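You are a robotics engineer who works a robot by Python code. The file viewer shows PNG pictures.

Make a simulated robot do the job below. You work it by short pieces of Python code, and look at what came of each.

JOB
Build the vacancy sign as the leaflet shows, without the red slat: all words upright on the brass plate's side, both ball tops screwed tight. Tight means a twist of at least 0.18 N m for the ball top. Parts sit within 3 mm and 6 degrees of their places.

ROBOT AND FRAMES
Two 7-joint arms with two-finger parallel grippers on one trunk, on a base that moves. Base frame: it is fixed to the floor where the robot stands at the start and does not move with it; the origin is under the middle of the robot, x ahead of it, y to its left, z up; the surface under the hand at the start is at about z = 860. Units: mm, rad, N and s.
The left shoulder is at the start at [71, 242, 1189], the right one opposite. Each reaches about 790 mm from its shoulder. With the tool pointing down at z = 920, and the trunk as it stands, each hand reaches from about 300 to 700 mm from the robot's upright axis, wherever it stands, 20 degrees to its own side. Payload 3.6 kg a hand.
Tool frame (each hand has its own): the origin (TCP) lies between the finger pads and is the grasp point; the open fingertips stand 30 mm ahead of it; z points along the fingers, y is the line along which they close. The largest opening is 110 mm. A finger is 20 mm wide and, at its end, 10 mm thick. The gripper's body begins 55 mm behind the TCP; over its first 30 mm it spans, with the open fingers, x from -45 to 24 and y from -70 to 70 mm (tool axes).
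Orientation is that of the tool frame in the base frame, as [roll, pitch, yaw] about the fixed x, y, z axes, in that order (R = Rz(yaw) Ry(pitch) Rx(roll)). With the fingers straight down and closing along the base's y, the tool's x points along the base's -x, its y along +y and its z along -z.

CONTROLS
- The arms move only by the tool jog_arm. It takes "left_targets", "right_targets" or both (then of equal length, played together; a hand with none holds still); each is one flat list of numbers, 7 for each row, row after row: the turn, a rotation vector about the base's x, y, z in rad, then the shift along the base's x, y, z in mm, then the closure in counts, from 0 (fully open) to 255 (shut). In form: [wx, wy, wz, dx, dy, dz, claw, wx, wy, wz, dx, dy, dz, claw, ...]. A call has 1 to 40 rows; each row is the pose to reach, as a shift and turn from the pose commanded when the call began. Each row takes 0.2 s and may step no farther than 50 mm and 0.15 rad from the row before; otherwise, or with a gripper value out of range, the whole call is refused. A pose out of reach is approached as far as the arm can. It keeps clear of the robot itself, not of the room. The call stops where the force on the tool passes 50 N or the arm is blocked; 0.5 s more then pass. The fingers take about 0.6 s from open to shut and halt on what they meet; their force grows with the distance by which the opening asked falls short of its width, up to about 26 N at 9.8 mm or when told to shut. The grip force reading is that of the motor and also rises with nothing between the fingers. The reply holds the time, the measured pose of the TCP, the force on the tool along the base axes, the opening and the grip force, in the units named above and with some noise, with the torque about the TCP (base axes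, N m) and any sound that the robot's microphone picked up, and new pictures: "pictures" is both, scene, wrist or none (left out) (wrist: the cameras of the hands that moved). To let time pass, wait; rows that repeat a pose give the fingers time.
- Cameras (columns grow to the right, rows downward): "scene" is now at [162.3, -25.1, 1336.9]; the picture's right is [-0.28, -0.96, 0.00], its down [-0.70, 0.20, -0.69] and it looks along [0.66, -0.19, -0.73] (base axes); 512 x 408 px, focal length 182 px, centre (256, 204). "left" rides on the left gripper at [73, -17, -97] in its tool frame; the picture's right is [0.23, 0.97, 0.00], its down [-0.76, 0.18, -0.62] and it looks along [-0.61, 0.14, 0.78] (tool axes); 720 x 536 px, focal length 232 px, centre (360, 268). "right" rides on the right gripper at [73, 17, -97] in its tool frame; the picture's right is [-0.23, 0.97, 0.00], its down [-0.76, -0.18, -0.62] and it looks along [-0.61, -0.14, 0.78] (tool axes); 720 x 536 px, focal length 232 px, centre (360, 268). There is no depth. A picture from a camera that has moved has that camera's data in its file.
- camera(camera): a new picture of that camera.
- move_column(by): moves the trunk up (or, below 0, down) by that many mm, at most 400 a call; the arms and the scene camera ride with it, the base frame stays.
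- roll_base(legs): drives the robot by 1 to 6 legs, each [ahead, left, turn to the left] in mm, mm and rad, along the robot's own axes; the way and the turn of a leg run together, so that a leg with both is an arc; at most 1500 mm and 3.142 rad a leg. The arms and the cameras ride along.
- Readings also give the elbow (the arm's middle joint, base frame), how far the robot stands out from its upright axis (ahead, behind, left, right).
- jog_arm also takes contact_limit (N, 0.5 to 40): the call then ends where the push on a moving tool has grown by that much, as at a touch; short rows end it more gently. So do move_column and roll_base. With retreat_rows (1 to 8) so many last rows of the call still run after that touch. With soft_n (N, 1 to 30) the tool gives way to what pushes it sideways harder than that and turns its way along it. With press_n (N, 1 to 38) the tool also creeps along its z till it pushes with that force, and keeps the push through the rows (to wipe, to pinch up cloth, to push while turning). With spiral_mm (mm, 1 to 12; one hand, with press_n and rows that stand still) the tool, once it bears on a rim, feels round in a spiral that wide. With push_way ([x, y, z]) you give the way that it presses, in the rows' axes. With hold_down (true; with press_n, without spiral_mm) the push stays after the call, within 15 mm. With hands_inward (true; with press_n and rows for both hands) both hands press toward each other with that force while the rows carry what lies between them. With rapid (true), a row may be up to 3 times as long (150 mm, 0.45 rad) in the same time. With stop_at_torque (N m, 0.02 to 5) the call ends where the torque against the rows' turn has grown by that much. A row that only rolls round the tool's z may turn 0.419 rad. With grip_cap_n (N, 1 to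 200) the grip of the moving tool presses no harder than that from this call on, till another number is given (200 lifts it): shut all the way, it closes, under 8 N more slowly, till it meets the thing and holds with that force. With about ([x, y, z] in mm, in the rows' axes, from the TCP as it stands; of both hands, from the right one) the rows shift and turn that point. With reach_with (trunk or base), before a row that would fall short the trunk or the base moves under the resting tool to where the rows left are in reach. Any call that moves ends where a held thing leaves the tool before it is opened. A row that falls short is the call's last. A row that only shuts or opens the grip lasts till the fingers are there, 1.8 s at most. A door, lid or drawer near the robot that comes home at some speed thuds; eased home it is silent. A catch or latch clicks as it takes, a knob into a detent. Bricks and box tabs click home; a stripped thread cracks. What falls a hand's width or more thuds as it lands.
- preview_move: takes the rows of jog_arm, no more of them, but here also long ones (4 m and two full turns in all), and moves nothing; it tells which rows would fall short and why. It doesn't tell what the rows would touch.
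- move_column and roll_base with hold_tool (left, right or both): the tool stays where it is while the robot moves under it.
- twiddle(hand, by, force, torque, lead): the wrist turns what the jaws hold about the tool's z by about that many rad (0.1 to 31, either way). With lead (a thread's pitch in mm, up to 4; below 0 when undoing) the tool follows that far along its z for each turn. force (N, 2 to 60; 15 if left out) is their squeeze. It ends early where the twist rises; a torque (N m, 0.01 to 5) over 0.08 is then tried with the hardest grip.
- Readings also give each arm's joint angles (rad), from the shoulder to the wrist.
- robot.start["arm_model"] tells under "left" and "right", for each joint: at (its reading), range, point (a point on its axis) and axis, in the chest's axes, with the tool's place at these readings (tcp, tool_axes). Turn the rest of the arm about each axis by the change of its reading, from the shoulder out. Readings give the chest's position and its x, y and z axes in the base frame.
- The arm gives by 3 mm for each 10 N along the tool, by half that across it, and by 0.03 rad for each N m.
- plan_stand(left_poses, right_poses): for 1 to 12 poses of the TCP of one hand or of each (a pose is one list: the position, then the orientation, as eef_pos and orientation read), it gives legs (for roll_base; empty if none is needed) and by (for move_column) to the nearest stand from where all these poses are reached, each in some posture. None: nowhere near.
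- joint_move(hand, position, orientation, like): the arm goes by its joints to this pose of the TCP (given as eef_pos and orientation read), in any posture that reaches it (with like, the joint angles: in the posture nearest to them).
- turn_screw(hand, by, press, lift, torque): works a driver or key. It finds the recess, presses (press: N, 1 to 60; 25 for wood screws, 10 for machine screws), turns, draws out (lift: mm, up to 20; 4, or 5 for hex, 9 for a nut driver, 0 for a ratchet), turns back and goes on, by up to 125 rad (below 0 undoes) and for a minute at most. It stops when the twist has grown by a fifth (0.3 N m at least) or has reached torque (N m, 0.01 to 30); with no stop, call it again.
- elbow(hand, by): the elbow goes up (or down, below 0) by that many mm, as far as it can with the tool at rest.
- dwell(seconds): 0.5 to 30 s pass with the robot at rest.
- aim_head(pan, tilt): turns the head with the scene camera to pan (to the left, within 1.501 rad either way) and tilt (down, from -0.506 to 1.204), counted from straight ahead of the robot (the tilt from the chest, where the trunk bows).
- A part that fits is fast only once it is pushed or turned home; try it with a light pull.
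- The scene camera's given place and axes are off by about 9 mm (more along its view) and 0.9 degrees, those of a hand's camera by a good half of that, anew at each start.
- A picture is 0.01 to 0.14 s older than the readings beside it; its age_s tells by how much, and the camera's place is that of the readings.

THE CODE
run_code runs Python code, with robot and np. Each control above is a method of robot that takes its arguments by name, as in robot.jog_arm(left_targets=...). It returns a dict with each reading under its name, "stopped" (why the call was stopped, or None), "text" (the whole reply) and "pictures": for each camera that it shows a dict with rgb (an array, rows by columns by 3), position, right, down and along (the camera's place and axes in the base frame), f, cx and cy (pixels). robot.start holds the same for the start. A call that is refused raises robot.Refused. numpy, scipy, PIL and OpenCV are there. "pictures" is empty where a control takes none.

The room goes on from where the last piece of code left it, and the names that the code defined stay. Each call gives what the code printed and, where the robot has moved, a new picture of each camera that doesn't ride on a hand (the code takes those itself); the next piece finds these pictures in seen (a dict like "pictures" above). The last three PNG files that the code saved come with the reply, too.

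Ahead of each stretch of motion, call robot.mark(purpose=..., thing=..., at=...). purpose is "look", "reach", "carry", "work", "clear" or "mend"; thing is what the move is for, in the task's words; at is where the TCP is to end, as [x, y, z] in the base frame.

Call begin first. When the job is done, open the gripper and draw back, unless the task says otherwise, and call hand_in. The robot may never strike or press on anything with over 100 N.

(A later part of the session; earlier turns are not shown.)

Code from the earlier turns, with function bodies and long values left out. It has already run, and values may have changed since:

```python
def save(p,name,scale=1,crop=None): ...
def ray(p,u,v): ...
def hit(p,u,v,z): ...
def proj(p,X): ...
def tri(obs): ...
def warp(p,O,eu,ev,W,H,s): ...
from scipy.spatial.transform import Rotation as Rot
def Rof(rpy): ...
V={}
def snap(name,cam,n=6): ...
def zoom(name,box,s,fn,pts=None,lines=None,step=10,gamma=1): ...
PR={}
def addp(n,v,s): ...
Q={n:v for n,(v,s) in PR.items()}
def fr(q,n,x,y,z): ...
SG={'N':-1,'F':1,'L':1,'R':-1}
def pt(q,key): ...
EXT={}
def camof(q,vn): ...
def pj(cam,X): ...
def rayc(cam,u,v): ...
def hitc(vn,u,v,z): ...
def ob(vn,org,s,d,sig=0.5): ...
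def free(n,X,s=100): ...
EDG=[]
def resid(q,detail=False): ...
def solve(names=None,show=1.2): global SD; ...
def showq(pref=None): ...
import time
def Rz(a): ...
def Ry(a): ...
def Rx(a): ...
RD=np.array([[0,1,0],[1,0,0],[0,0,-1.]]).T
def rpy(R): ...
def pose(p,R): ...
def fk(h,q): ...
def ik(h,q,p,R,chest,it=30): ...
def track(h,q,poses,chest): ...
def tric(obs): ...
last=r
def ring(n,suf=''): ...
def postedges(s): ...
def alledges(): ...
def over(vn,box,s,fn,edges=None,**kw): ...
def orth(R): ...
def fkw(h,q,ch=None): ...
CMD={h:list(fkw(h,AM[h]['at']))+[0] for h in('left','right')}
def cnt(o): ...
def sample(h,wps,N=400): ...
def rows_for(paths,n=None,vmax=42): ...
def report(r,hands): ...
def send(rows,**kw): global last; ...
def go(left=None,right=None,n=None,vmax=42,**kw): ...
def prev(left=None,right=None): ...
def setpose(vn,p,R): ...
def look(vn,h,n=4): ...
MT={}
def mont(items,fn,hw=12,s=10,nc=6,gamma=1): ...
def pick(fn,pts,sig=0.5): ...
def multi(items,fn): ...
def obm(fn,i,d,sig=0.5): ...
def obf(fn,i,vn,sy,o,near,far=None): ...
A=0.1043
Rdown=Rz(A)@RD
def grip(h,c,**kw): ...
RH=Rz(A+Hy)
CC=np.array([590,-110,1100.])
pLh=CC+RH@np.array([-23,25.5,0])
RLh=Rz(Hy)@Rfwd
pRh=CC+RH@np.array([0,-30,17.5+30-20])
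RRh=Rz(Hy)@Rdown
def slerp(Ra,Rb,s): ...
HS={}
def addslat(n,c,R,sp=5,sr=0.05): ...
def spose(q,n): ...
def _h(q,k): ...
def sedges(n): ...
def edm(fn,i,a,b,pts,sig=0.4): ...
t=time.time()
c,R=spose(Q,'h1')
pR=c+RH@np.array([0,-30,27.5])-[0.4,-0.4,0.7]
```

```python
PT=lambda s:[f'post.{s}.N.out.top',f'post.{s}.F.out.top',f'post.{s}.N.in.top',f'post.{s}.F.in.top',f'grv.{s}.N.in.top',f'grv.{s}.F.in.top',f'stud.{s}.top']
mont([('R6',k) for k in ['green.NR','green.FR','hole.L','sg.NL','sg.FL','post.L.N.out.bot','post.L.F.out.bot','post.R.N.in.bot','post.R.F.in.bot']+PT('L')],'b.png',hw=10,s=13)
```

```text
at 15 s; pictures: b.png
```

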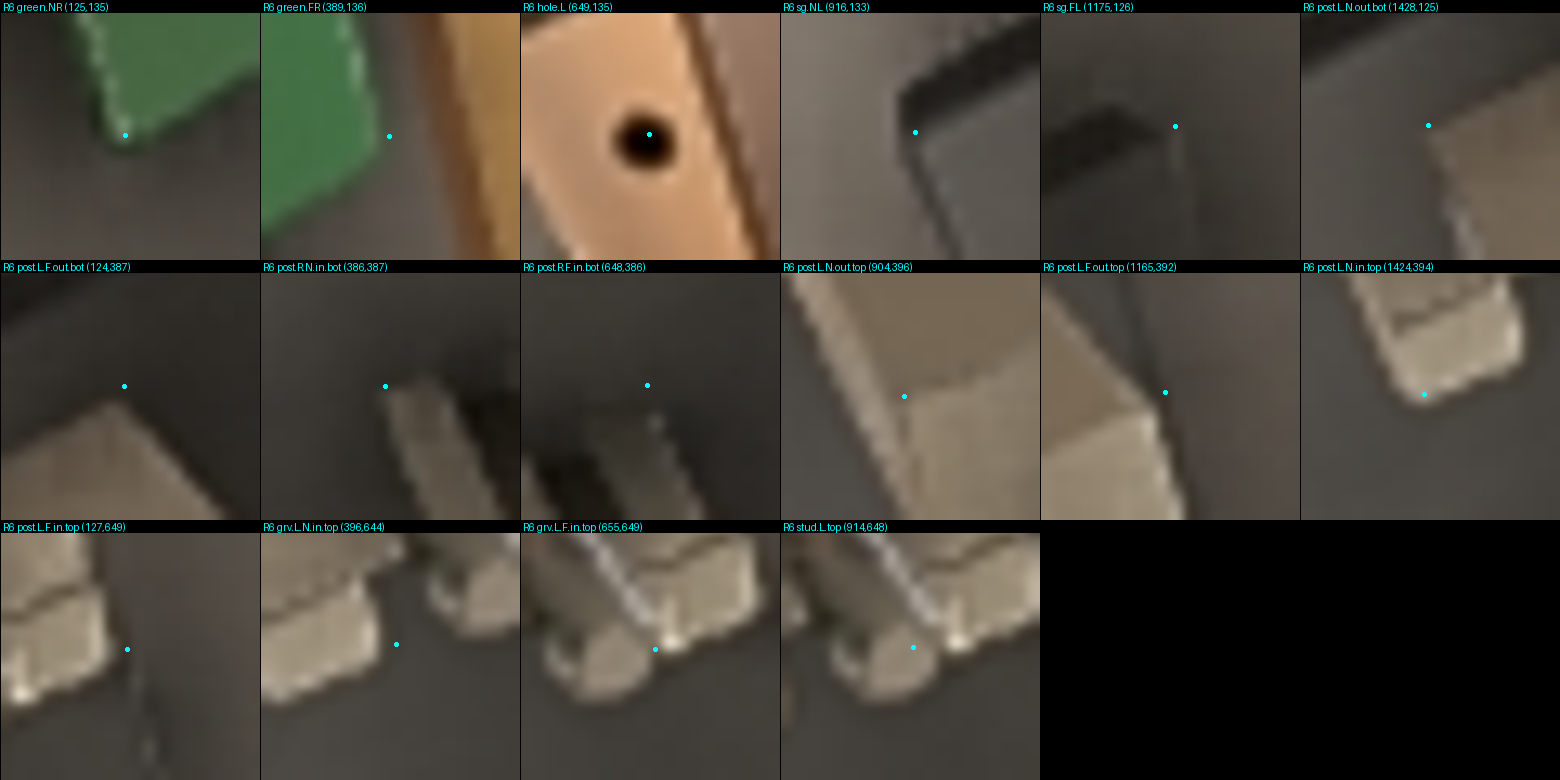

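```python
pick('b.png',[(121,151),(384,152),(645,142),(912,141),(1173,135),(1423,134),(114,397),(383,391),(898,400),(1156,405),(1412,410),(114,666),(384,664),(661,659),(895,661)],0.45)
def vp(vn): return [f'{vn}_{a}{i}' for a in'tr' for i in range(3)]
def toolof(vn,q=None):
    q=q or Q;o,R=camof(q,vn)[:2];ot,Rt=camof(q,'TL1' if V[vn]['cam']=='left' else 'TR1')[:2]
    Rw=R@Rt.T;return o-Rw@ot,Rw
solve(vp('R6'),show=1.2);showq(['R6'])
pT,RT=toolof('R6');c,R=spose(Q,'h1')
inh=RT.T@(c-pT);wh=Rot.from_matrix((RT@RD.T).T@R).as_rotvec();print('slat in tool',inh,wh,'tool-cmd',pT-CMD['right'][0])
pL,RL=toolof('L5');print('in left',RL.T@(c-pL),pL-CMD['left'][0])
hover=fr(Q,'sg',0,-inh[0],Q['p_top']+10+17.5+inh[2])
p0=CMD['left'][0];pl=fr(Q,'blue',0,25,950)
Lp=[(p0+RH@[-25,8,0],RLh,cnt(55)),([485,5,1020],slerp(Rdown,RLh,0.35),cnt(50)),(pl,Rdown,cnt(48))]
Rp=[(hover+[-8,25,30],Rdown,255),(hover+[0,0,22],Rdown,255),(hover,Rdown,255)]
t=prev(Lp,Rp)
if 'every row' in t:
    robot.mark(purpose='carry',thing='brown slat',at=hover.tolist())
    grip('left',cnt(55))
    go(Lp,Rp)
    look('L7','left');look('R7','right');save(V['L7'],'a.png',2);save(V['R7'],'b.png',2)
```

```text
cost 159.8 n 543
R6_t0=0.4641±0.28; R6_r0=0.0003±0.00082; R6_t1=-0.6390±0.25; R6_r1=0.0000±0.00088; R6_t2=-0.4327±0.45; R6_r2=-0.0003±0.00087
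slat in tool [30.03401922 -0.23987993 26.56679112] [-0.00801346 -0.01145606 -0.00187497] tool-cmd [ 0.7858461  -0.52683973 -0.27528182]
in left [-2.62942769e+01 -1.41483516e-03  2.19012249e+01] [-0.16892773  0.434856   -0.37867593]
19 every row is in reach
left pos [ 571.   -81.1 1098.9] rd-cmd [ 0.1  0.3 -1.1] [-0.002  0.005 -0.   ] fk-cmd [-1.1  1.1  0.4] [-0.002  0.003  0.002] 
   F [0.0, -0.6, 0.4] M [-0.02, -0.01, 0.03] open 55.2 grip 0.0 q [1.363, 0.278, -1.585, 2.169, 0.314, -1.995, 0.564] elbow [412.6, 234.6, 1082.4]
   t 15.8 stopped None chest [137.6, -95.6, 1192.0] ['left_mean force: [-0.12, 0.04, 0.45]', 'right_mean force: [-0.08, -0.53, 0.15]', "left joints allow a turn about the tool's z of: [4.887, -3.491]"]
left pos [435.2  19.2 949.3] rd-cmd [ 0.8 -0.4 -0.7] [ 0.001  0.002 -0.004] fk-cmd [-0.2  0.2  0.5] [-0.001 -0.001 -0.001] 
   F [-0.7, 0.2, -0.2] M [0.01, 0.03, 0.04] open 48.9 grip 0.0 q [1.258, 0.489, -1.272, 2.171, 2.142, -2.344, 0.878] elbow [380.0, 294.8, 1070.5]
right pos [ 660.7 -300.2 1095.6] rd-cmd [-0.2  0.8  0.3] [-0.     0.002  0.002] fk-cmd [-0.7  0.5  0.6] [0.001 0.002 0.003] 
   F [0.0, 0.2, 0.6] M [-0.02, 0.0, 0.01] open 7.0 grip 26.4 q [2.166, 0.681, -1.976, 1.438, -1.789, 1.833, -1.477] elbow [439.1, -482.6, 1290.4]
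   t 20.6 stopped None chest [137.6, -95.6, 1191.9] ["left joints allow a turn about the tool's z of: [4.189, -2.443]", "right joints allow a turn about the tool's z of: [4.887, -1.396]"]
L7 cam-cmd [ 0.2  1.1 -0.8] [-0.0004  0.0024 -0.0025]
R7 cam-cmd [ 0.8 -0.3  0.1] [-0.0009  0.0031  0.0025]
at 21 s; pictures: scene, a.png, b.png
```

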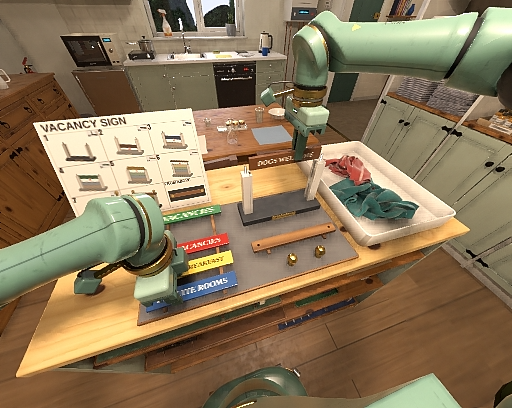

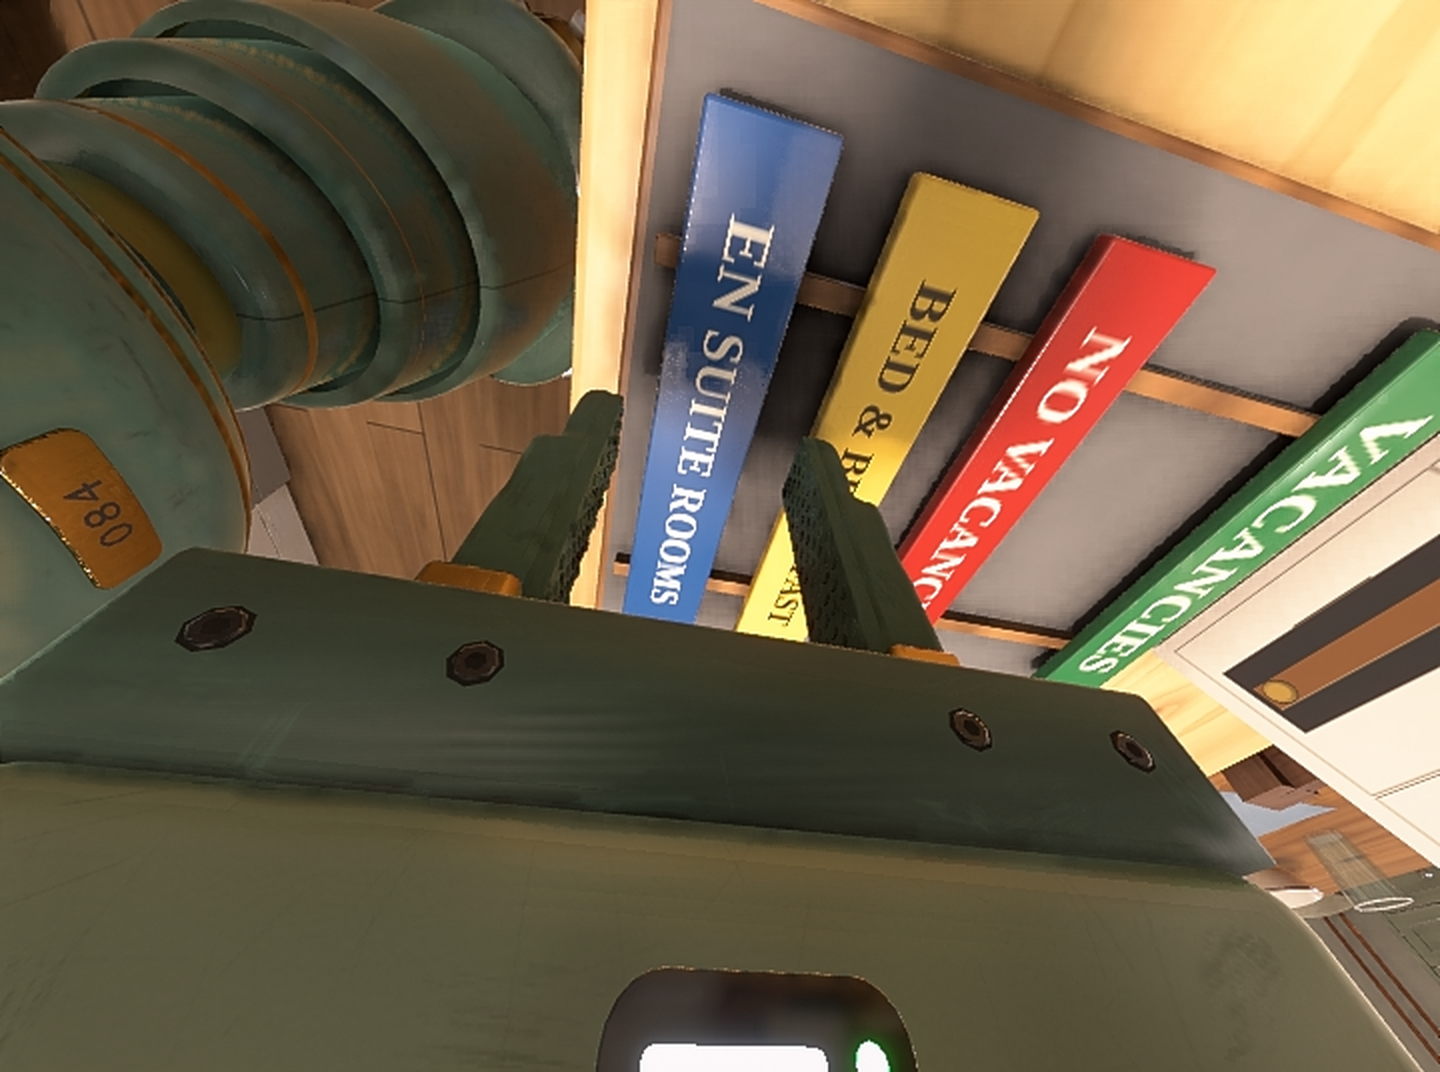

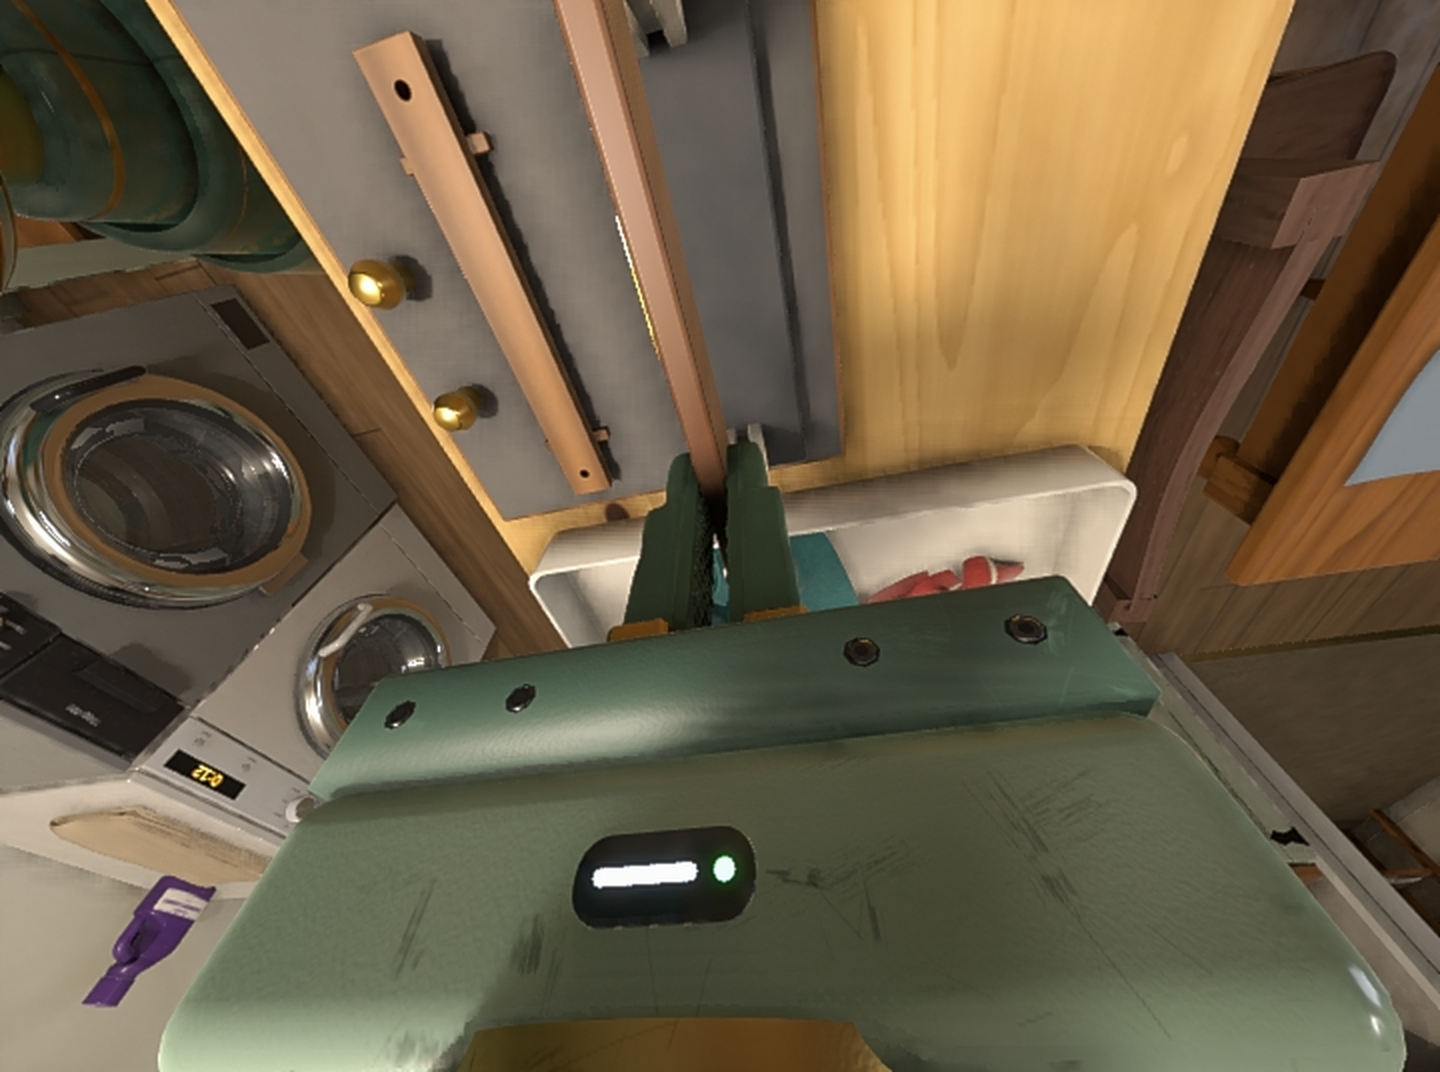

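```python
look('S7','scene')
V['TR7']=dict(V['R7']);setpose('TR7',np.zeros(3),np.eye(3))
addslat('t1',inh,RD.T)
mont([('R7',k) for k in ['hole.L','hole.R','rl.NL','rl.FL','rl.FL.b','rl.NR','rl.FR','bd.NR','bd.FR','post.L.F.in.bot','grv.L.F.in.bot','grv.L.N.in.bot','post.R.F.in.bot','grv.R.F.in.bot','grv.R.N.in.bot']]+[('L7',k) for k in['blue.NL','blue.FL','yellow.NL','yellow.FL','red.NL','red.FL']],'b.png',hw=10,s=13)
multi([('TR7',(265,0,335,50),11,sedges('t1')),('TR7',(320,190,390,240),11,sedges('t1')),('R7',(165,120,250,225),8)],'a.png')
pT,RT=V['R7']['tool'];addslat('w1',pT+RT@inh,RT@RD.T)
over('S7',(232,130,332,190),15,'c.png',edges=sedges('w1')+postedges('L')+postedges('R'))
for k in list(PR):
    if k.startswith('w1'): PR.pop(k)
```

```text
at 21 s; pictures: b.png, a.png, c.png
```

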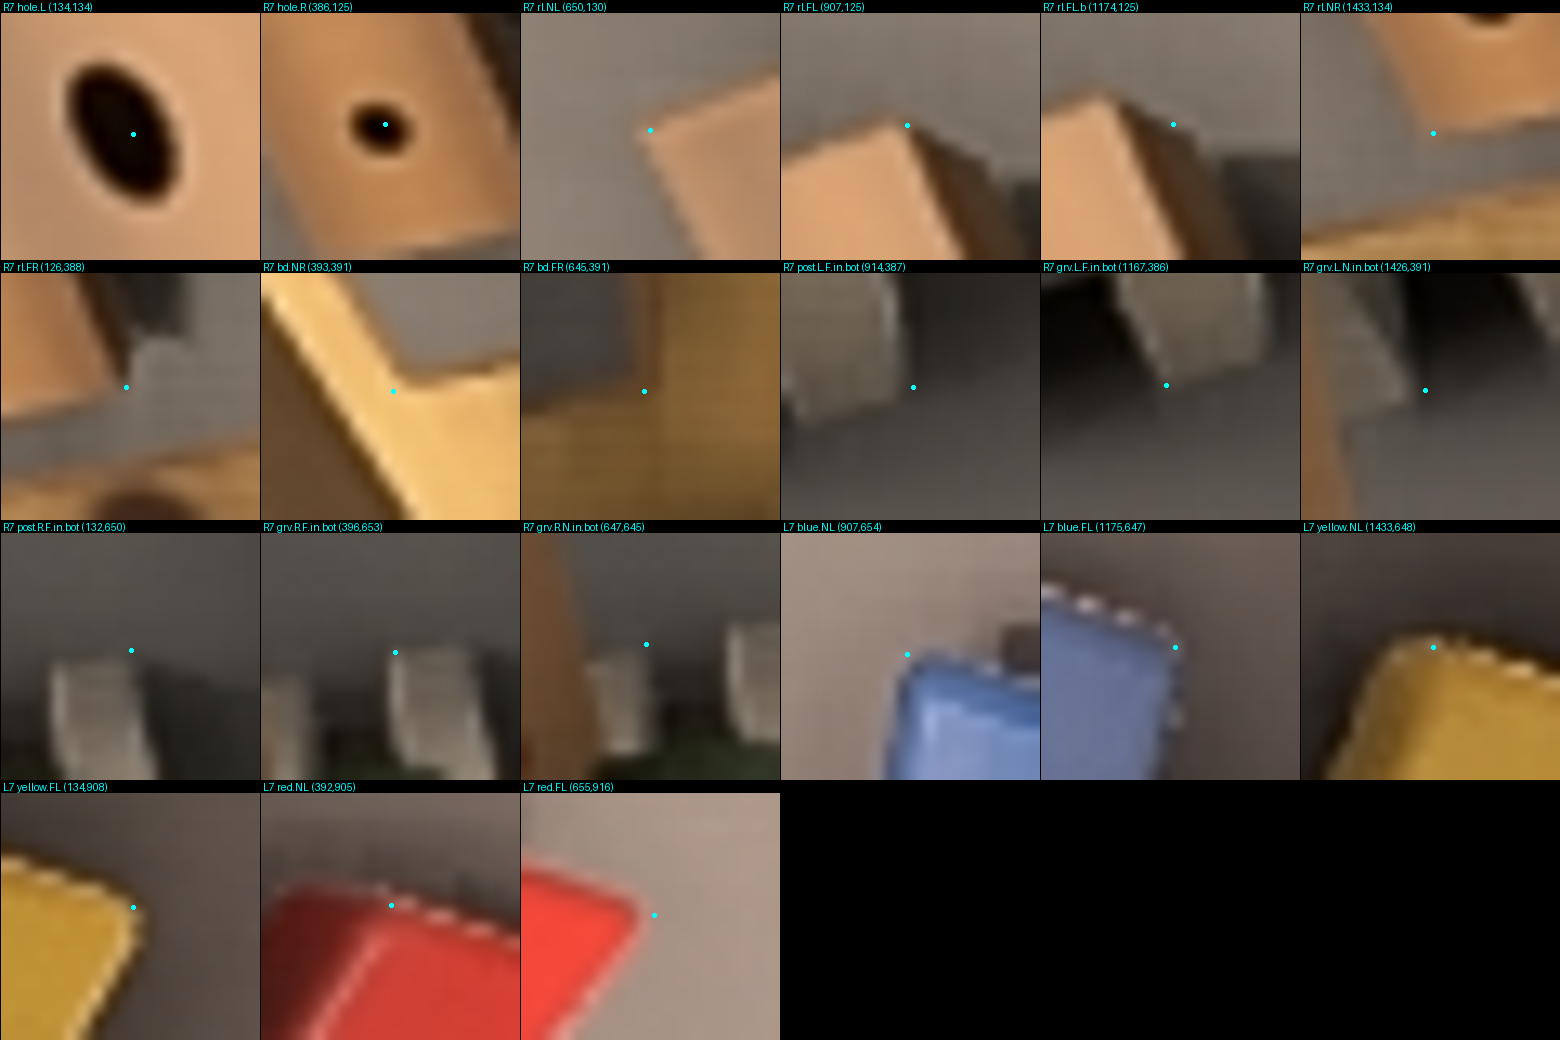

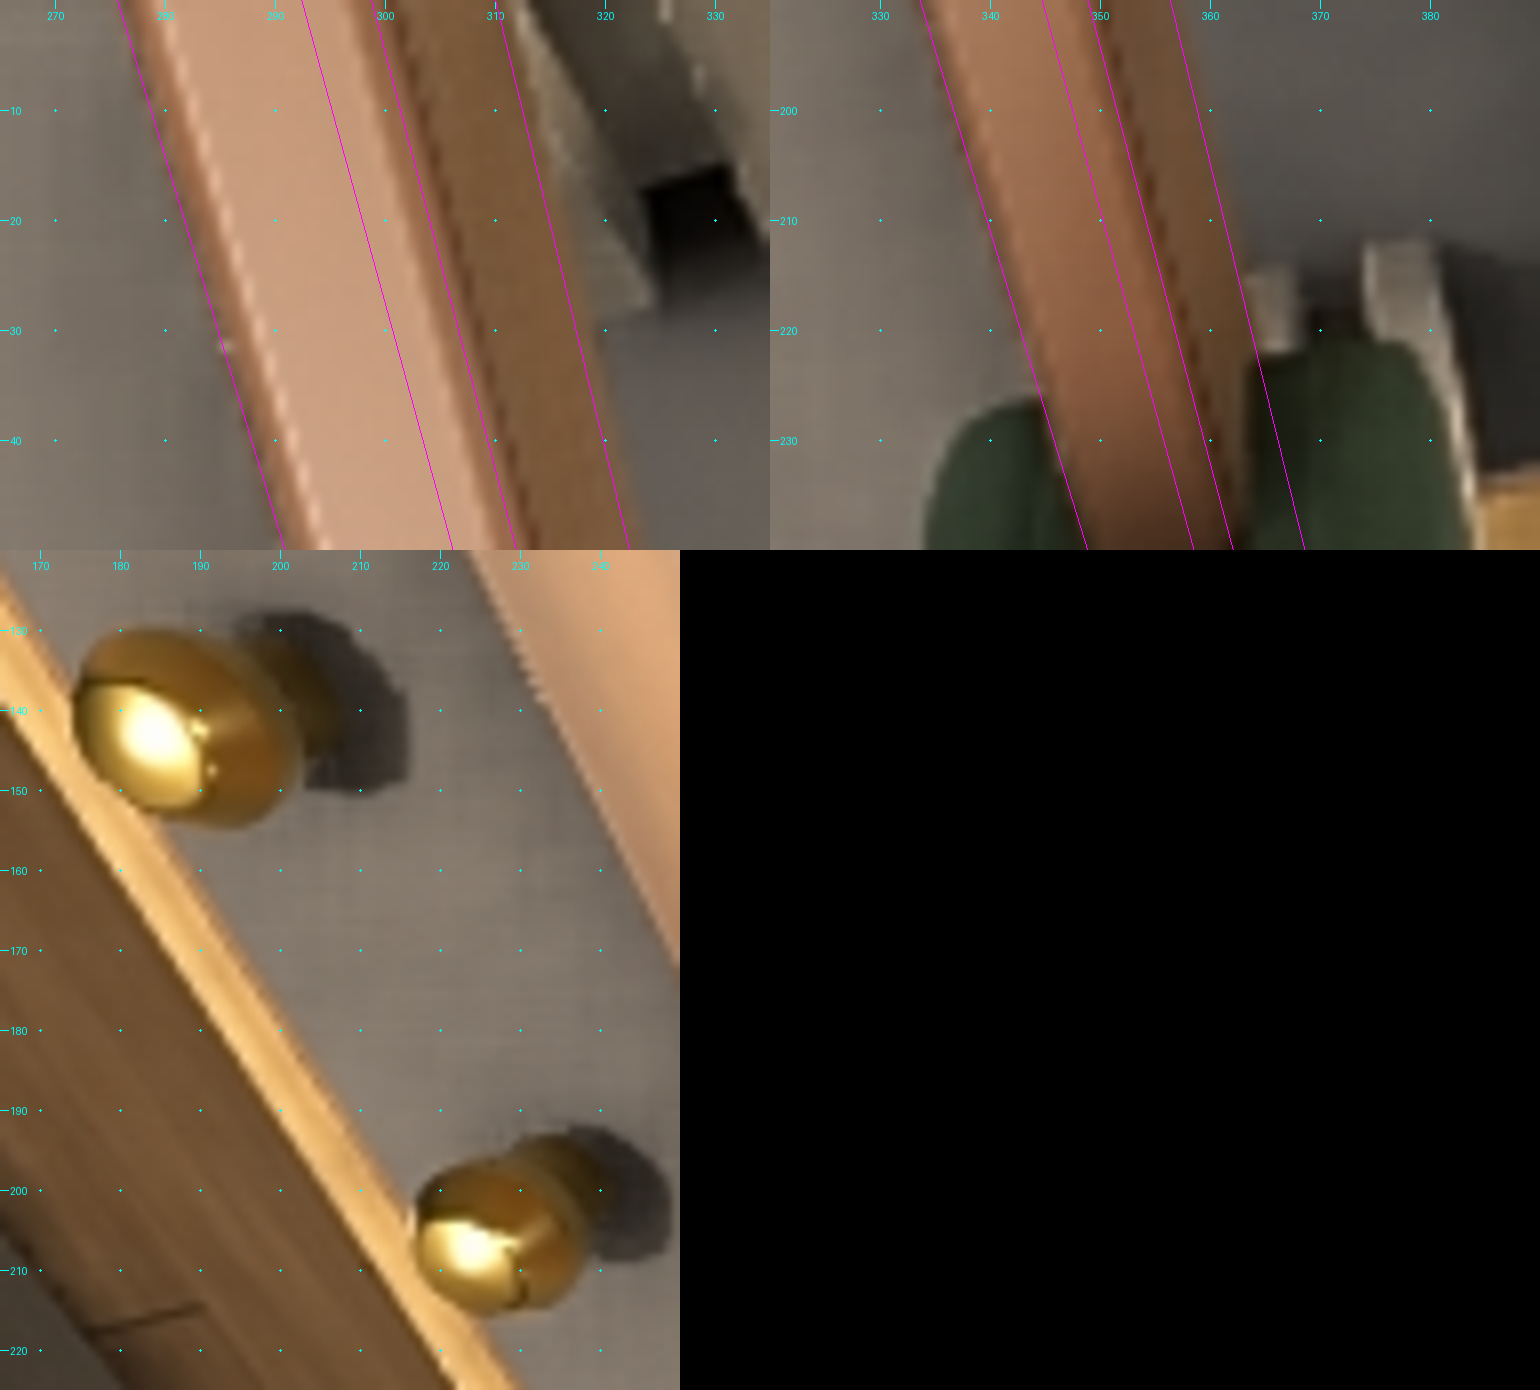

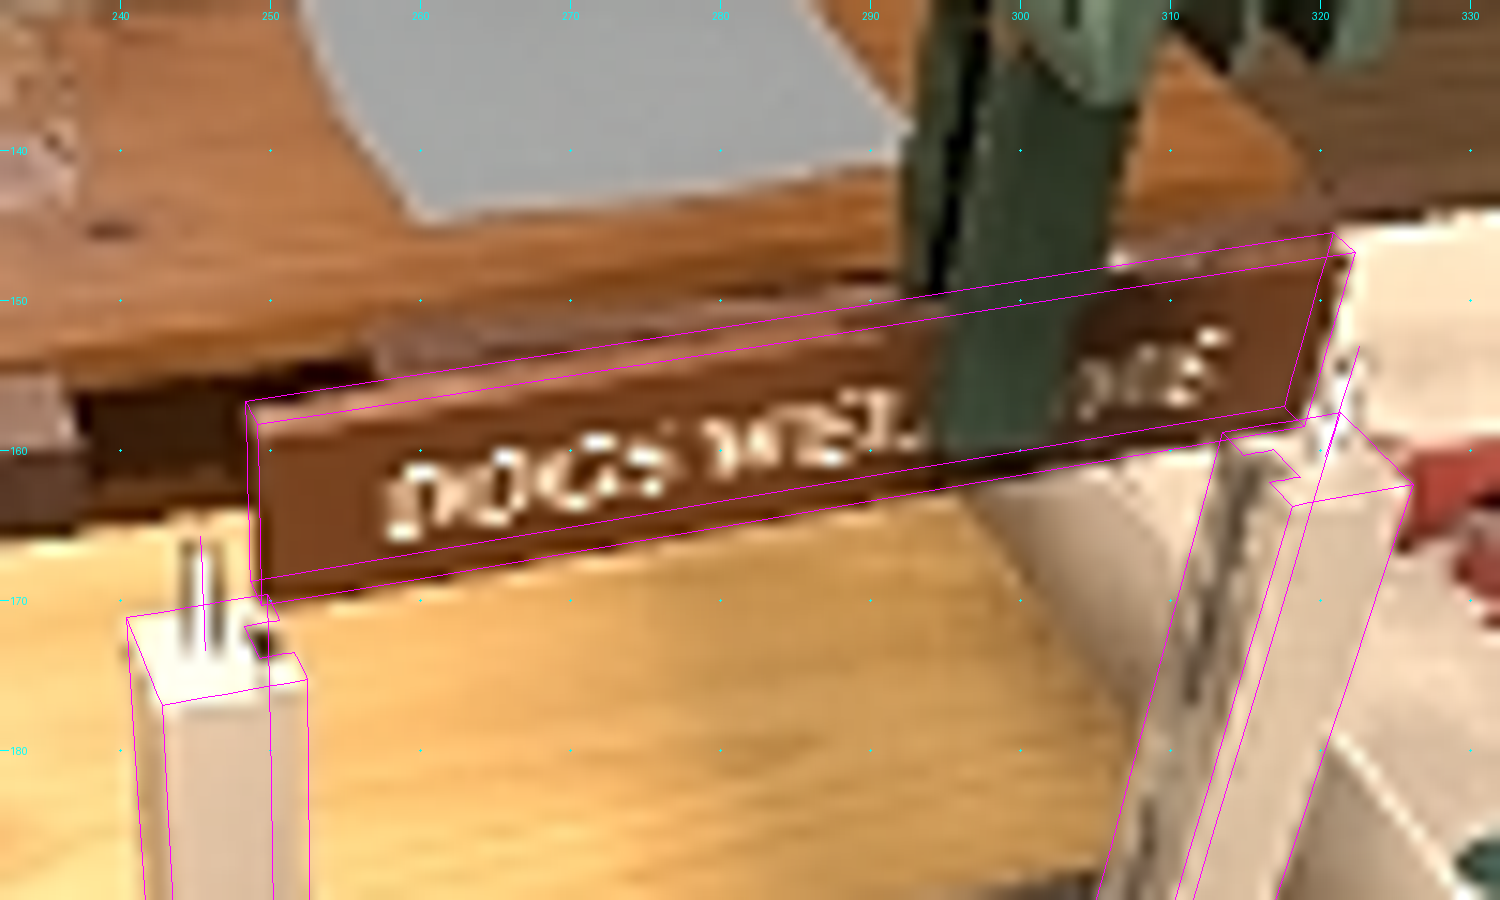

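```python
pick('b.png',[(122,135),(380,128)],0.25)
pick('b.png',[(635,126),(903,117),(1192,134),(1430,137),(122,391),(903,398),(1168,388),(1414,401),(127,657),(388,654),(641,655),(909,650),(1182,638),(1436,640),(146,905),(393,905),(644,908)],0.45)
edm('a.png',0,'h.t1.NRU','h.t1.NLU',[(127,10),(281,540)]);edm('a.png',1,'h.t1.NRU','h.t1.NLU',[(921,10),(1035,380)])
edm('a.png',0,'h.t1.FRD','h.t1.FLD',[(516,10),(642,540)]);edm('a.png',1,'h.t1.FRD','h.t1.FLD',[(1178,10),(1235,240)])
edm('a.png',0,'h.t1.FRU','h.t1.FLU',[(395,10),(533,540)],0.8);edm('a.png',1,'h.t1.FRU','h.t1.FLU',[(1103,10),(1207,400)],0.8)
addp('t1_p0',inh[0],0.3);addp('t1_p1',0,0.2);addp('t1_p2',inh[2],0.5);addp('t1_w0',-0.005,0.004);addp('t1_w1',0,0.01);addp('t1_w2',0,0.005);addp('sT',7,0.3);addp('sL',200,0.2)
solve(show=1.0);showq(['right','f_','s','b','p_','g','r','hs','ye','h1','t1','R7','L7'])
def ends(vn,inh,wt=np.zeros(3)):
    pT,RT=toolof(vn);c=pT+RT@inh;R=RT@RD.T@Rot.from_rotvec(wt).as_matrix();S=Rz(Q['sg_a']);o=fr(Q,'sg',0,0,Q['p_top'])
    e=[S.T@(c+R@np.array([0,s*100,-17.5])-o)-[0,s*100,0] for s in(1,-1)]
    print('ends L,R',np.round(e,2),'tool-cmd',np.round(pT-CMD['right'][0],2),np.round(Rot.from_matrix(RT@CMD['right'][1].T).as_rotvec(),4),'slat rot',np.round(Rot.from_matrix(S.T@R).as_rotvec(),4));return e
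pT,RT=toolof('R6');c,R=spose(Q,'h1');inh=RT.T@(c-pT);print(inh);inh[1]=Q['t1_p1']
e=ends('R7',inh,np.array([Q[f't1_w{i}'] for i in range(3)]))
```

```text
cost 208.3 n 593
  big L0 sg.NR [-1.2  1. ]
scene_t0=2.6±2.3; scene_r0=0.0086±0.0051; scene_t1=-3.3±3; scene_r1=0.0113±0.0037; scene_t2=17.2±1.9; scene_r2=0.0001±0.002; scene_f=0.0005±0.0029; scene_k=0.0002±0.002; scene_cx=-0.0207±0.29; scene_cy=0.0167±0.29; right_t0=0.5±0.22; right_r0=0.0007±0.0014; right_t1=0.6±0.41; right_r1=-0.0026±0.0014; right_t2=-7.3±0.69; right_r2=-0.0034±0.001; right_f=-0.0015±0.0019; right_k=-0.0005±0.00076; right_cx=0.2853±0.25; right_cy=0.0326±0.27; blue_x=436.9±0.35; blue_y=-5.1±0.35; blue_a=0.1039±0.0017; yellow_x=494.4±0.36; yellow_y=-1.1±0.34; yellow_a=0.1044±0.0019; red_x=553.4±0.43; red_y=4.9±0.35; red_a=0.1020±0.0027; brown_x=616.7±0.38; brown_y=14.8±0.36; brown_a=0.1042±0.002; green_x=672.9±0.39; green_y=20.2±0.37; green_a=0.1043±0.0019; sz=886.5±0.62; sL=199.9±0.17; sW=35.0±0.076; sT=7.5±0.12; bd_x=567.7±0.64; bd_y=-149.7±0.52; bd_a=0.1044±0.0015; bd_L=555.5±1.1; bd_W=296.3±1.1; bd_z=873.2±0.9; rl_x=532.9±0.35; rl_y=-283.2±0.37; rl_a=0.1035±0.0016; rl_L=252.2±0.48; rl_W=29.7±0.3; rl_T=11.8±0.87; rl_z=890.9±0.69; hs=109.2±0.22; sg_x=657.6±0.35; sg_y=-271.3±0.37; sg_a=0.1042±0.0014; sg_L=261.8±0.53; sg_W=81.5±0.43; sg_z=894.8±0.63; p_in=94.5±0.18; p_out=120.2±0.23; p_d=12.9±0.082; p_top=1041.2±0.61; g_w=4.9±0.091; g_b=100.9±0.25; st_h=22.8±0.64; ballL_x=464.5±0.71; ballL_y=-251.3±0.78; ballL_z=896.4±1.6; ballR_x=472.5±0.76; ballR_y=-331.2±1; ballR_z=896.7±1.6; f_w=9.7±0.098; f_z=29.5±0.58; f_o=0.6267±0.15; h1_p0=588.4±0.42; h1_w0=-0.0060±0.0044; h1_p1=-110.4±0.53; h1_w1=-0.0055±0.006; h1_p2=1099.3±0.71; h1_w2=0.0003±0.0028; L7_t0=-0.2218±0.42; L7_r0=-0.0000±0.00099; L7_t1=-0.0215±0.45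; L7_r1=0.0000±0.00095; L7_t2=-0.0342±0.48; L7_r2=0.0001±0.00095; R7_t0=0.3354±0.46; R7_r0=-0.0000±0.00092; R7_t1=-0.2879±0.47; R7_r1=0.0005±0.0009; R7_t2=0.2420±0.5; R7_r2=-0.0002±0.00086; t1_p0=30.0±0.3; t1_w0=-0.0045±0.0039; t1_p1=0.0139±0.14; t1_w1=-0.0051±0.0045; t1_p2=26.4±0.48; t1_w2=-0.0021±0.0021
[29.92671214 -0.33155863 26.84537388]
ends L,R [[ 0.77  0.14  9.11]
 [ 0.91  0.14 10.07]] tool-cmd [ 0.73  0.27 -0.19] [-0.0006  0.0021  0.0026] slat rot [-0.0048 -0.003   0.0007]
at 21 s; pictures: none, as the robot has not moved
```

```python
def descend(h,dxy,w,dz,first=4,step=12,**kw):
    d=Rz(A)@np.array([dxy[0],dxy[1],0]);w=Rz(A)@np.array(w);n=int(np.ceil((dz-first)/step))
    zs=np.linspace(first,dz,n+1)
    return send({h:[[*w,d[0],d[1],-z,CMD[h][2]] for z in zs]},**kw)
dz=CMD['right'][0][2]-938.3
robot.mark(purpose='carry',thing='brown slat',at=(CMD['right'][0]-[0.8,0.2,dz]).tolist())
descend('right',(-0.85,-0.3),(0.003,0,-0.0007),dz,contact_limit=5)
look('R8','right');save(V['R8'],'b.png',2);look('S8','scene');over('S8',(225,120,345,235),12,'c.png',edges=postedges('L')+postedges('R')+ring('sg'))
```

```text
right pos [ 659.8 -301.9  940.3] rd-cmd [-0.2 -0.5  2. ] [0.001 0.002 0.004] fk-cmd [0.1 0.7 2.7] [0.    0.002 0.003] 
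   F [-0.2, -0.4, 2.5] M [-0.17, -0.02, 0.03] open 7.0 grip 25.9 q [1.848, 0.7, -1.97, 1.473, -1.869, 1.51, -1.283] elbow [455.5, -488.7, 1211.4]
   t 27.2 stopped None chest [137.3, -95.6, 1192.0] ["right joints allow a turn about the tool's z of: [4.712, -1.745]"]
R8 cam-cmd [ 0.2 -1.   1.8] [-0.0015  0.0024  0.0026]
at 27 s; pictures: scene, b.png, c.png
```

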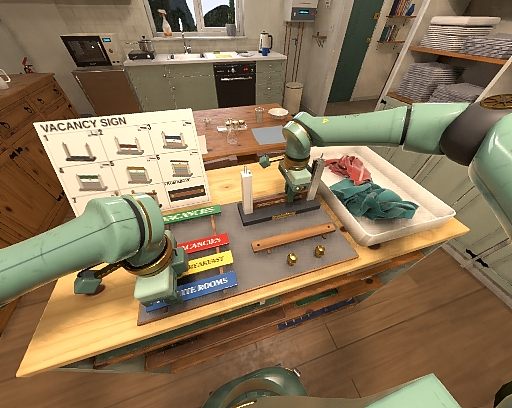

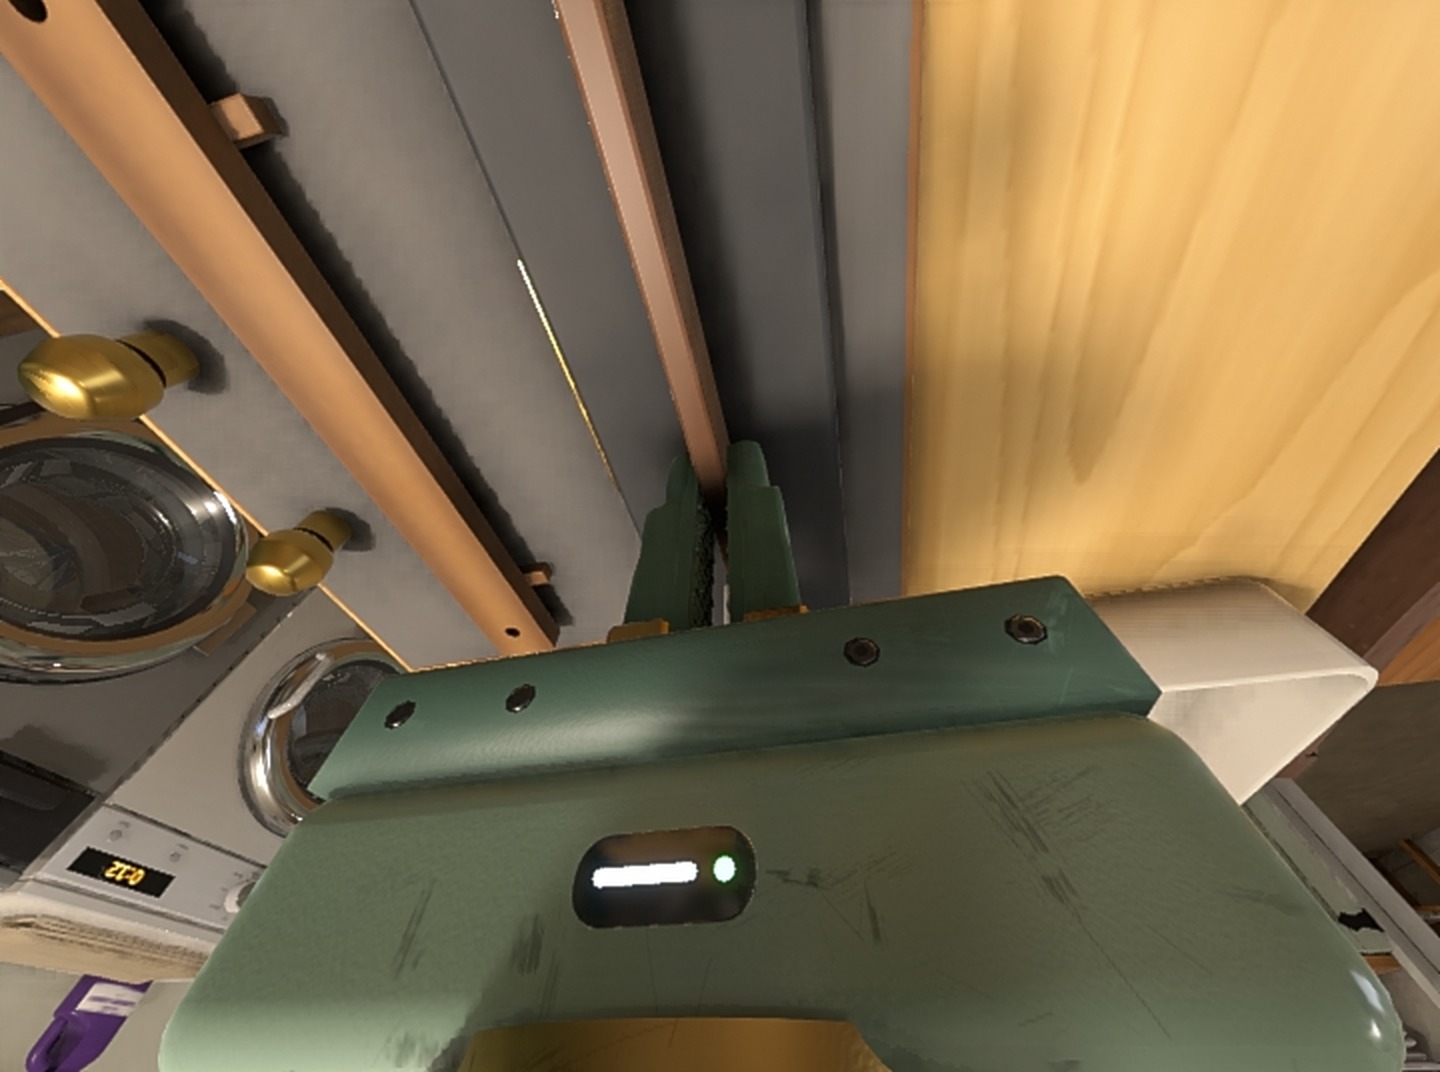

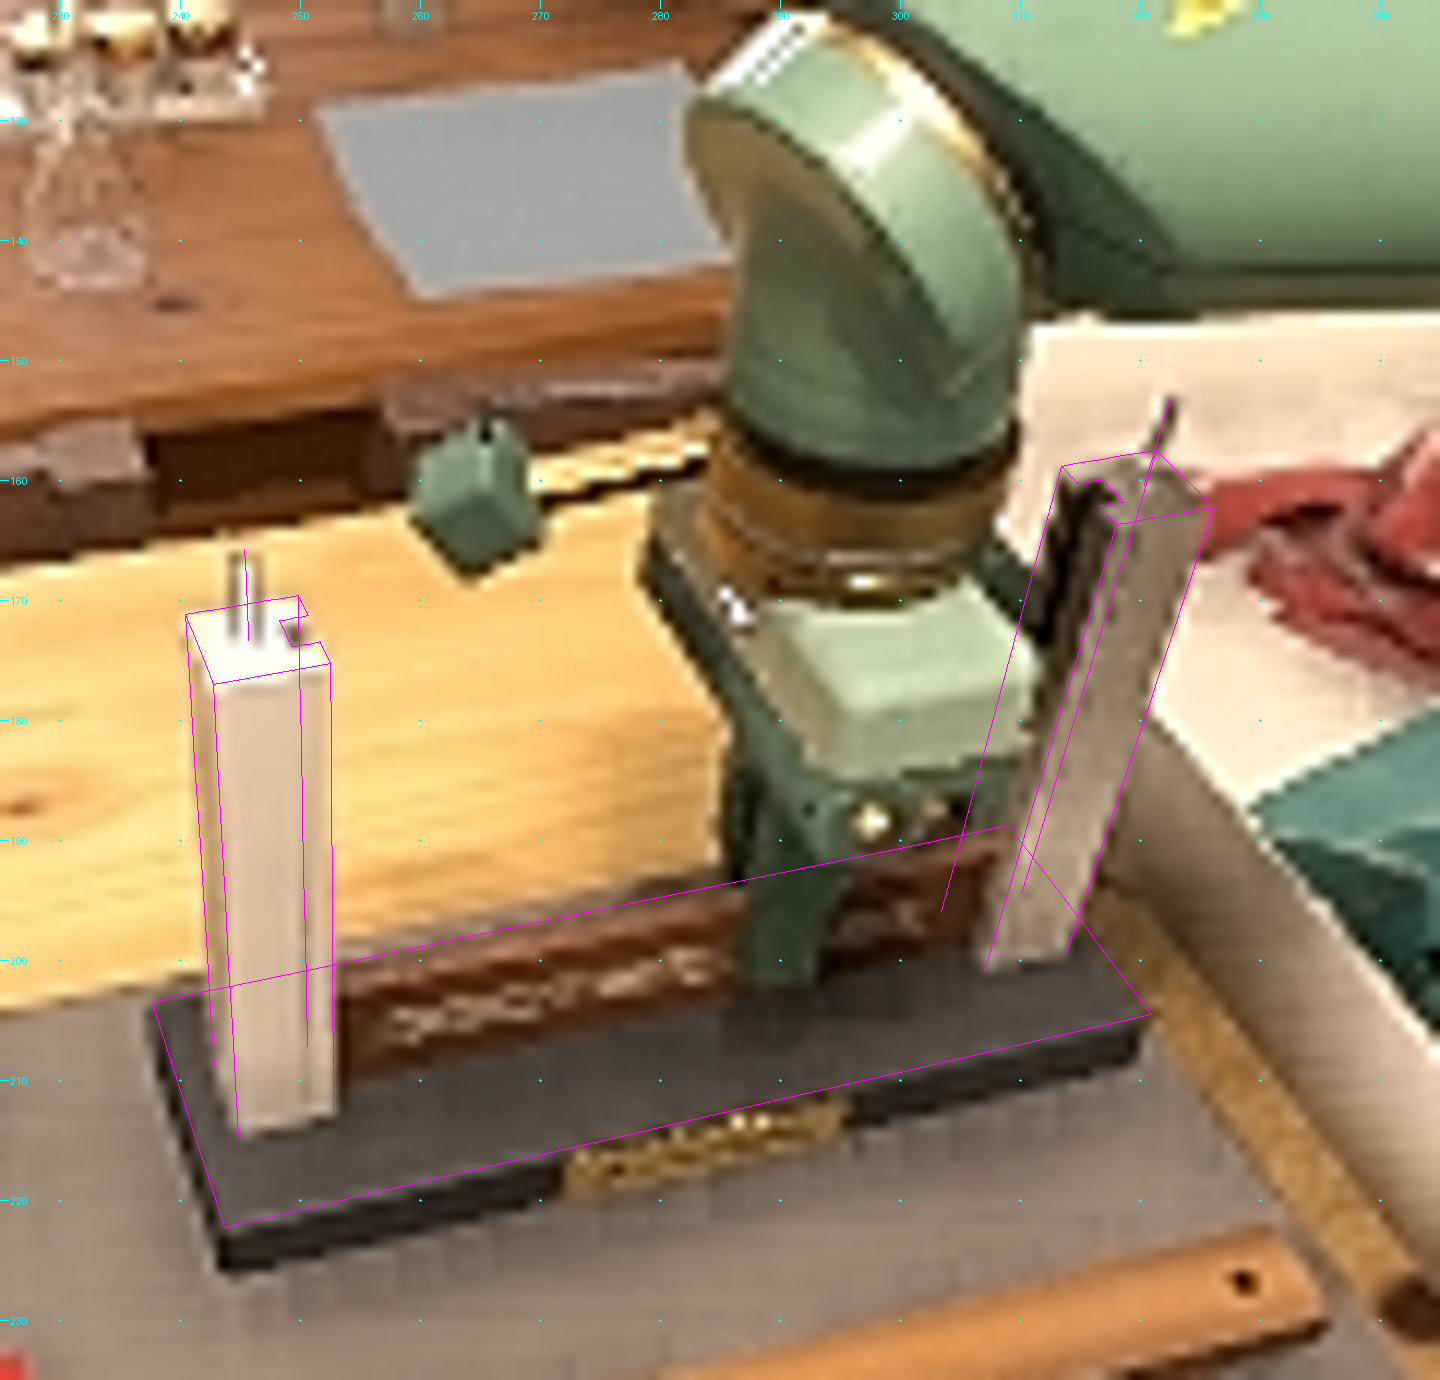

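```python
def hold(h,c): return [(CMD[h][0],CMD[h][1],c)]
def fetch(name,tag,via):
    pl=fr(Q,name,0,25,906)-[0.4,0,0]
    robot.mark(purpose='reach',thing=name+' slat',at=pl.tolist())
    rows=rows_for({'left':[(pl,Rdown,cnt(48))]},n=4);rows['right']=np.array([[0,0,0,0,0,0,cnt(30)]]*len(rows['left']))
    r=send(rows);assert not r['stopped'] and r['right_opening']>20
    pr=CMD['right'][0].copy();pr[2]=1125
    rows=rows_for({'right':[(pr,Rdown,cnt(30))]},n=5);rows['left']=np.array([[0,0,0,0,0,0,255]]*len(rows['right']))
    r=send(rows);assert not r['stopped'] and 32<r['left_opening']<37 and r['left_grasp_force']>20
    Lp=[(pl+[0,0,30],Rdown,255),(via,slerp(Rdown,RLh,0.3),255),(pLh,RLh,255)];Rp=[(pRh+[0,0,45],RRh,cnt(30))]
    assert 'every row' in prev(Lp,Rp)
    robot.mark(purpose='carry',thing=name+' slat',at=pLh.tolist())
    go(Lp,Rp)
    look('L'+tag,'left');look('R'+tag,'right')
fetch('blue','9',[480,-5,990])
addslat('h2',CC,RH)
def handmont(tag,hn):
    mont([('R'+tag,k) for k in ['green.NR','green.FR','hole.L','hole.R','post.L.N.out.bot','post.L.F.out.bot','post.R.N.in.bot']+PT('L')+[f'h.{hn}.NRU',f'h.{hn}.FRU']]+[('L'+tag,k) for k in ['green.FR','post.L.N.out.bot','post.L.F.out.bot','post.L.F.out.top',f'h.{hn}.NLU',f'h.{hn}.NLD']],'b.png',hw=10,s=13)
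handmont('9','h2');save(V['R9'],'a.png',2)
```

```text
left pos [434.   19.3 906.2] rd-cmd [ 0.1 -0.4  0.2] [-0.001  0.    -0.002] fk-cmd [-0.9 -0.3  0.1] [-0.002  0.002 -0.002] 
   F [0.1, 0.5, -0.1] M [-0.03, 0.02, -0.03] open 48.9 grip 0.0 q [1.101, 0.483, -1.255, 2.136, 1.977, -2.34, 0.796] elbow [362.3, 294.9, 1027.0]
right pos [ 661.6 -301.7  939. ] rd-cmd [ 1.6 -0.3  0.7] [0.001 0.002 0.004] fk-cmd [0.2 0.7 1.2] [-0.    -0.     0.004] 
   F [0.3, -0.5, -0.9] M [-0.02, -0.02, 0.04] open 30.0 grip 0.1 q [1.845, 0.7, -1.97, 1.473, -1.871, 1.506, -1.281] elbow [452.4, -486.2, 1210.8]
   t 28.4 stopped None chest [137.5, -95.6, 1192.2] ["left joints allow a turn about the tool's z of: [4.014, -2.269]", "right joints allow a turn about the tool's z of: [4.712, -1.745]"]
right pos [ 657.8 -301.1 1126.1] rd-cmd [-2.2  0.3  1.1] [0.004 0.002 0.003] fk-cmd [-2.2  0.1  2.2] [0.002 0.    0.002] 
   F [-0.6, -0.4, -0.4] M [-0.01, -0.02, 0.03] open 30.0 grip 0.0 q [2.22, 0.672, -1.967, 1.412, -1.791, 1.911, -1.527] elbow [430.7, -481.9, 1303.9]
left pos [434.3  19.4 906.3] rd-cmd [ 0.4 -0.3  0.3] [-0.001  0.    -0.002] fk-cmd [-0.5 -0.2  0.6] [-0.002  0.002 -0.002] 
   F [-0.1, -0.1, -0.1] M [0.02, -0.03, 0.0] open 35.1 grip 26.4 q [1.103, 0.483, -1.255, 2.135, 1.979, -2.34, 0.796] elbow [360.3, 291.1, 1029.6]
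   t 30.0 stopped None chest [137.4, -95.5, 1192.2] ["left joints allow a turn about the tool's z of: [4.014, -2.269]", "right joints allow a turn about the tool's z of: [4.887, -1.396]"]
17 every row is in reach
left pos [ 571.2  -82.  1100.5] rd-cmd [ 0.3 -0.6  0.5] [ 0.001  0.001 -0.002] fk-cmd [0.5 0.4 0.6] [ 0.002  0.002 -0.001] 
   F [0.8, 0.0, -0.6] M [-0.03, -0.01, 0.0] open 35.1 grip 26.3 q [1.426, 0.276, -1.637, 2.164, 0.358, -2.012, 0.63] elbow [421.2, 234.8, 1101.2]
right pos [ 587.4 -139.3 1173.3] rd-cmd [1.8 0.4 0.8] [-0.002  0.005  0.002] fk-cmd [-0.5  0.7  0.1] [-0.004  0.003  0.   ] 
   F [0.1, -0.8, 0.4] M [0.02, -0.03, 0.01] open 30.0 grip 0.1 q [2.25, 0.372, -1.785, 1.485, -1.723, 1.974, -0.901] elbow [451.6, -393.2, 1333.9]
   t 33.9 stopped None chest [137.3, -95.7, 1192.9] ["left joints allow a turn about the tool's z of: [4.887, -3.665]", "right joints allow a turn about the tool's z of: [4.363, -2.094]"]
L9 cam-cmd [-0.2  0.6 -0.8] [-0.0014  0.0016 -0.004 ]
R9 cam-cmd [0.4 0.1 0.4] [-0.0042  0.0039  0.0005]
at 34 s; pictures: scene, b.png, a.png
```

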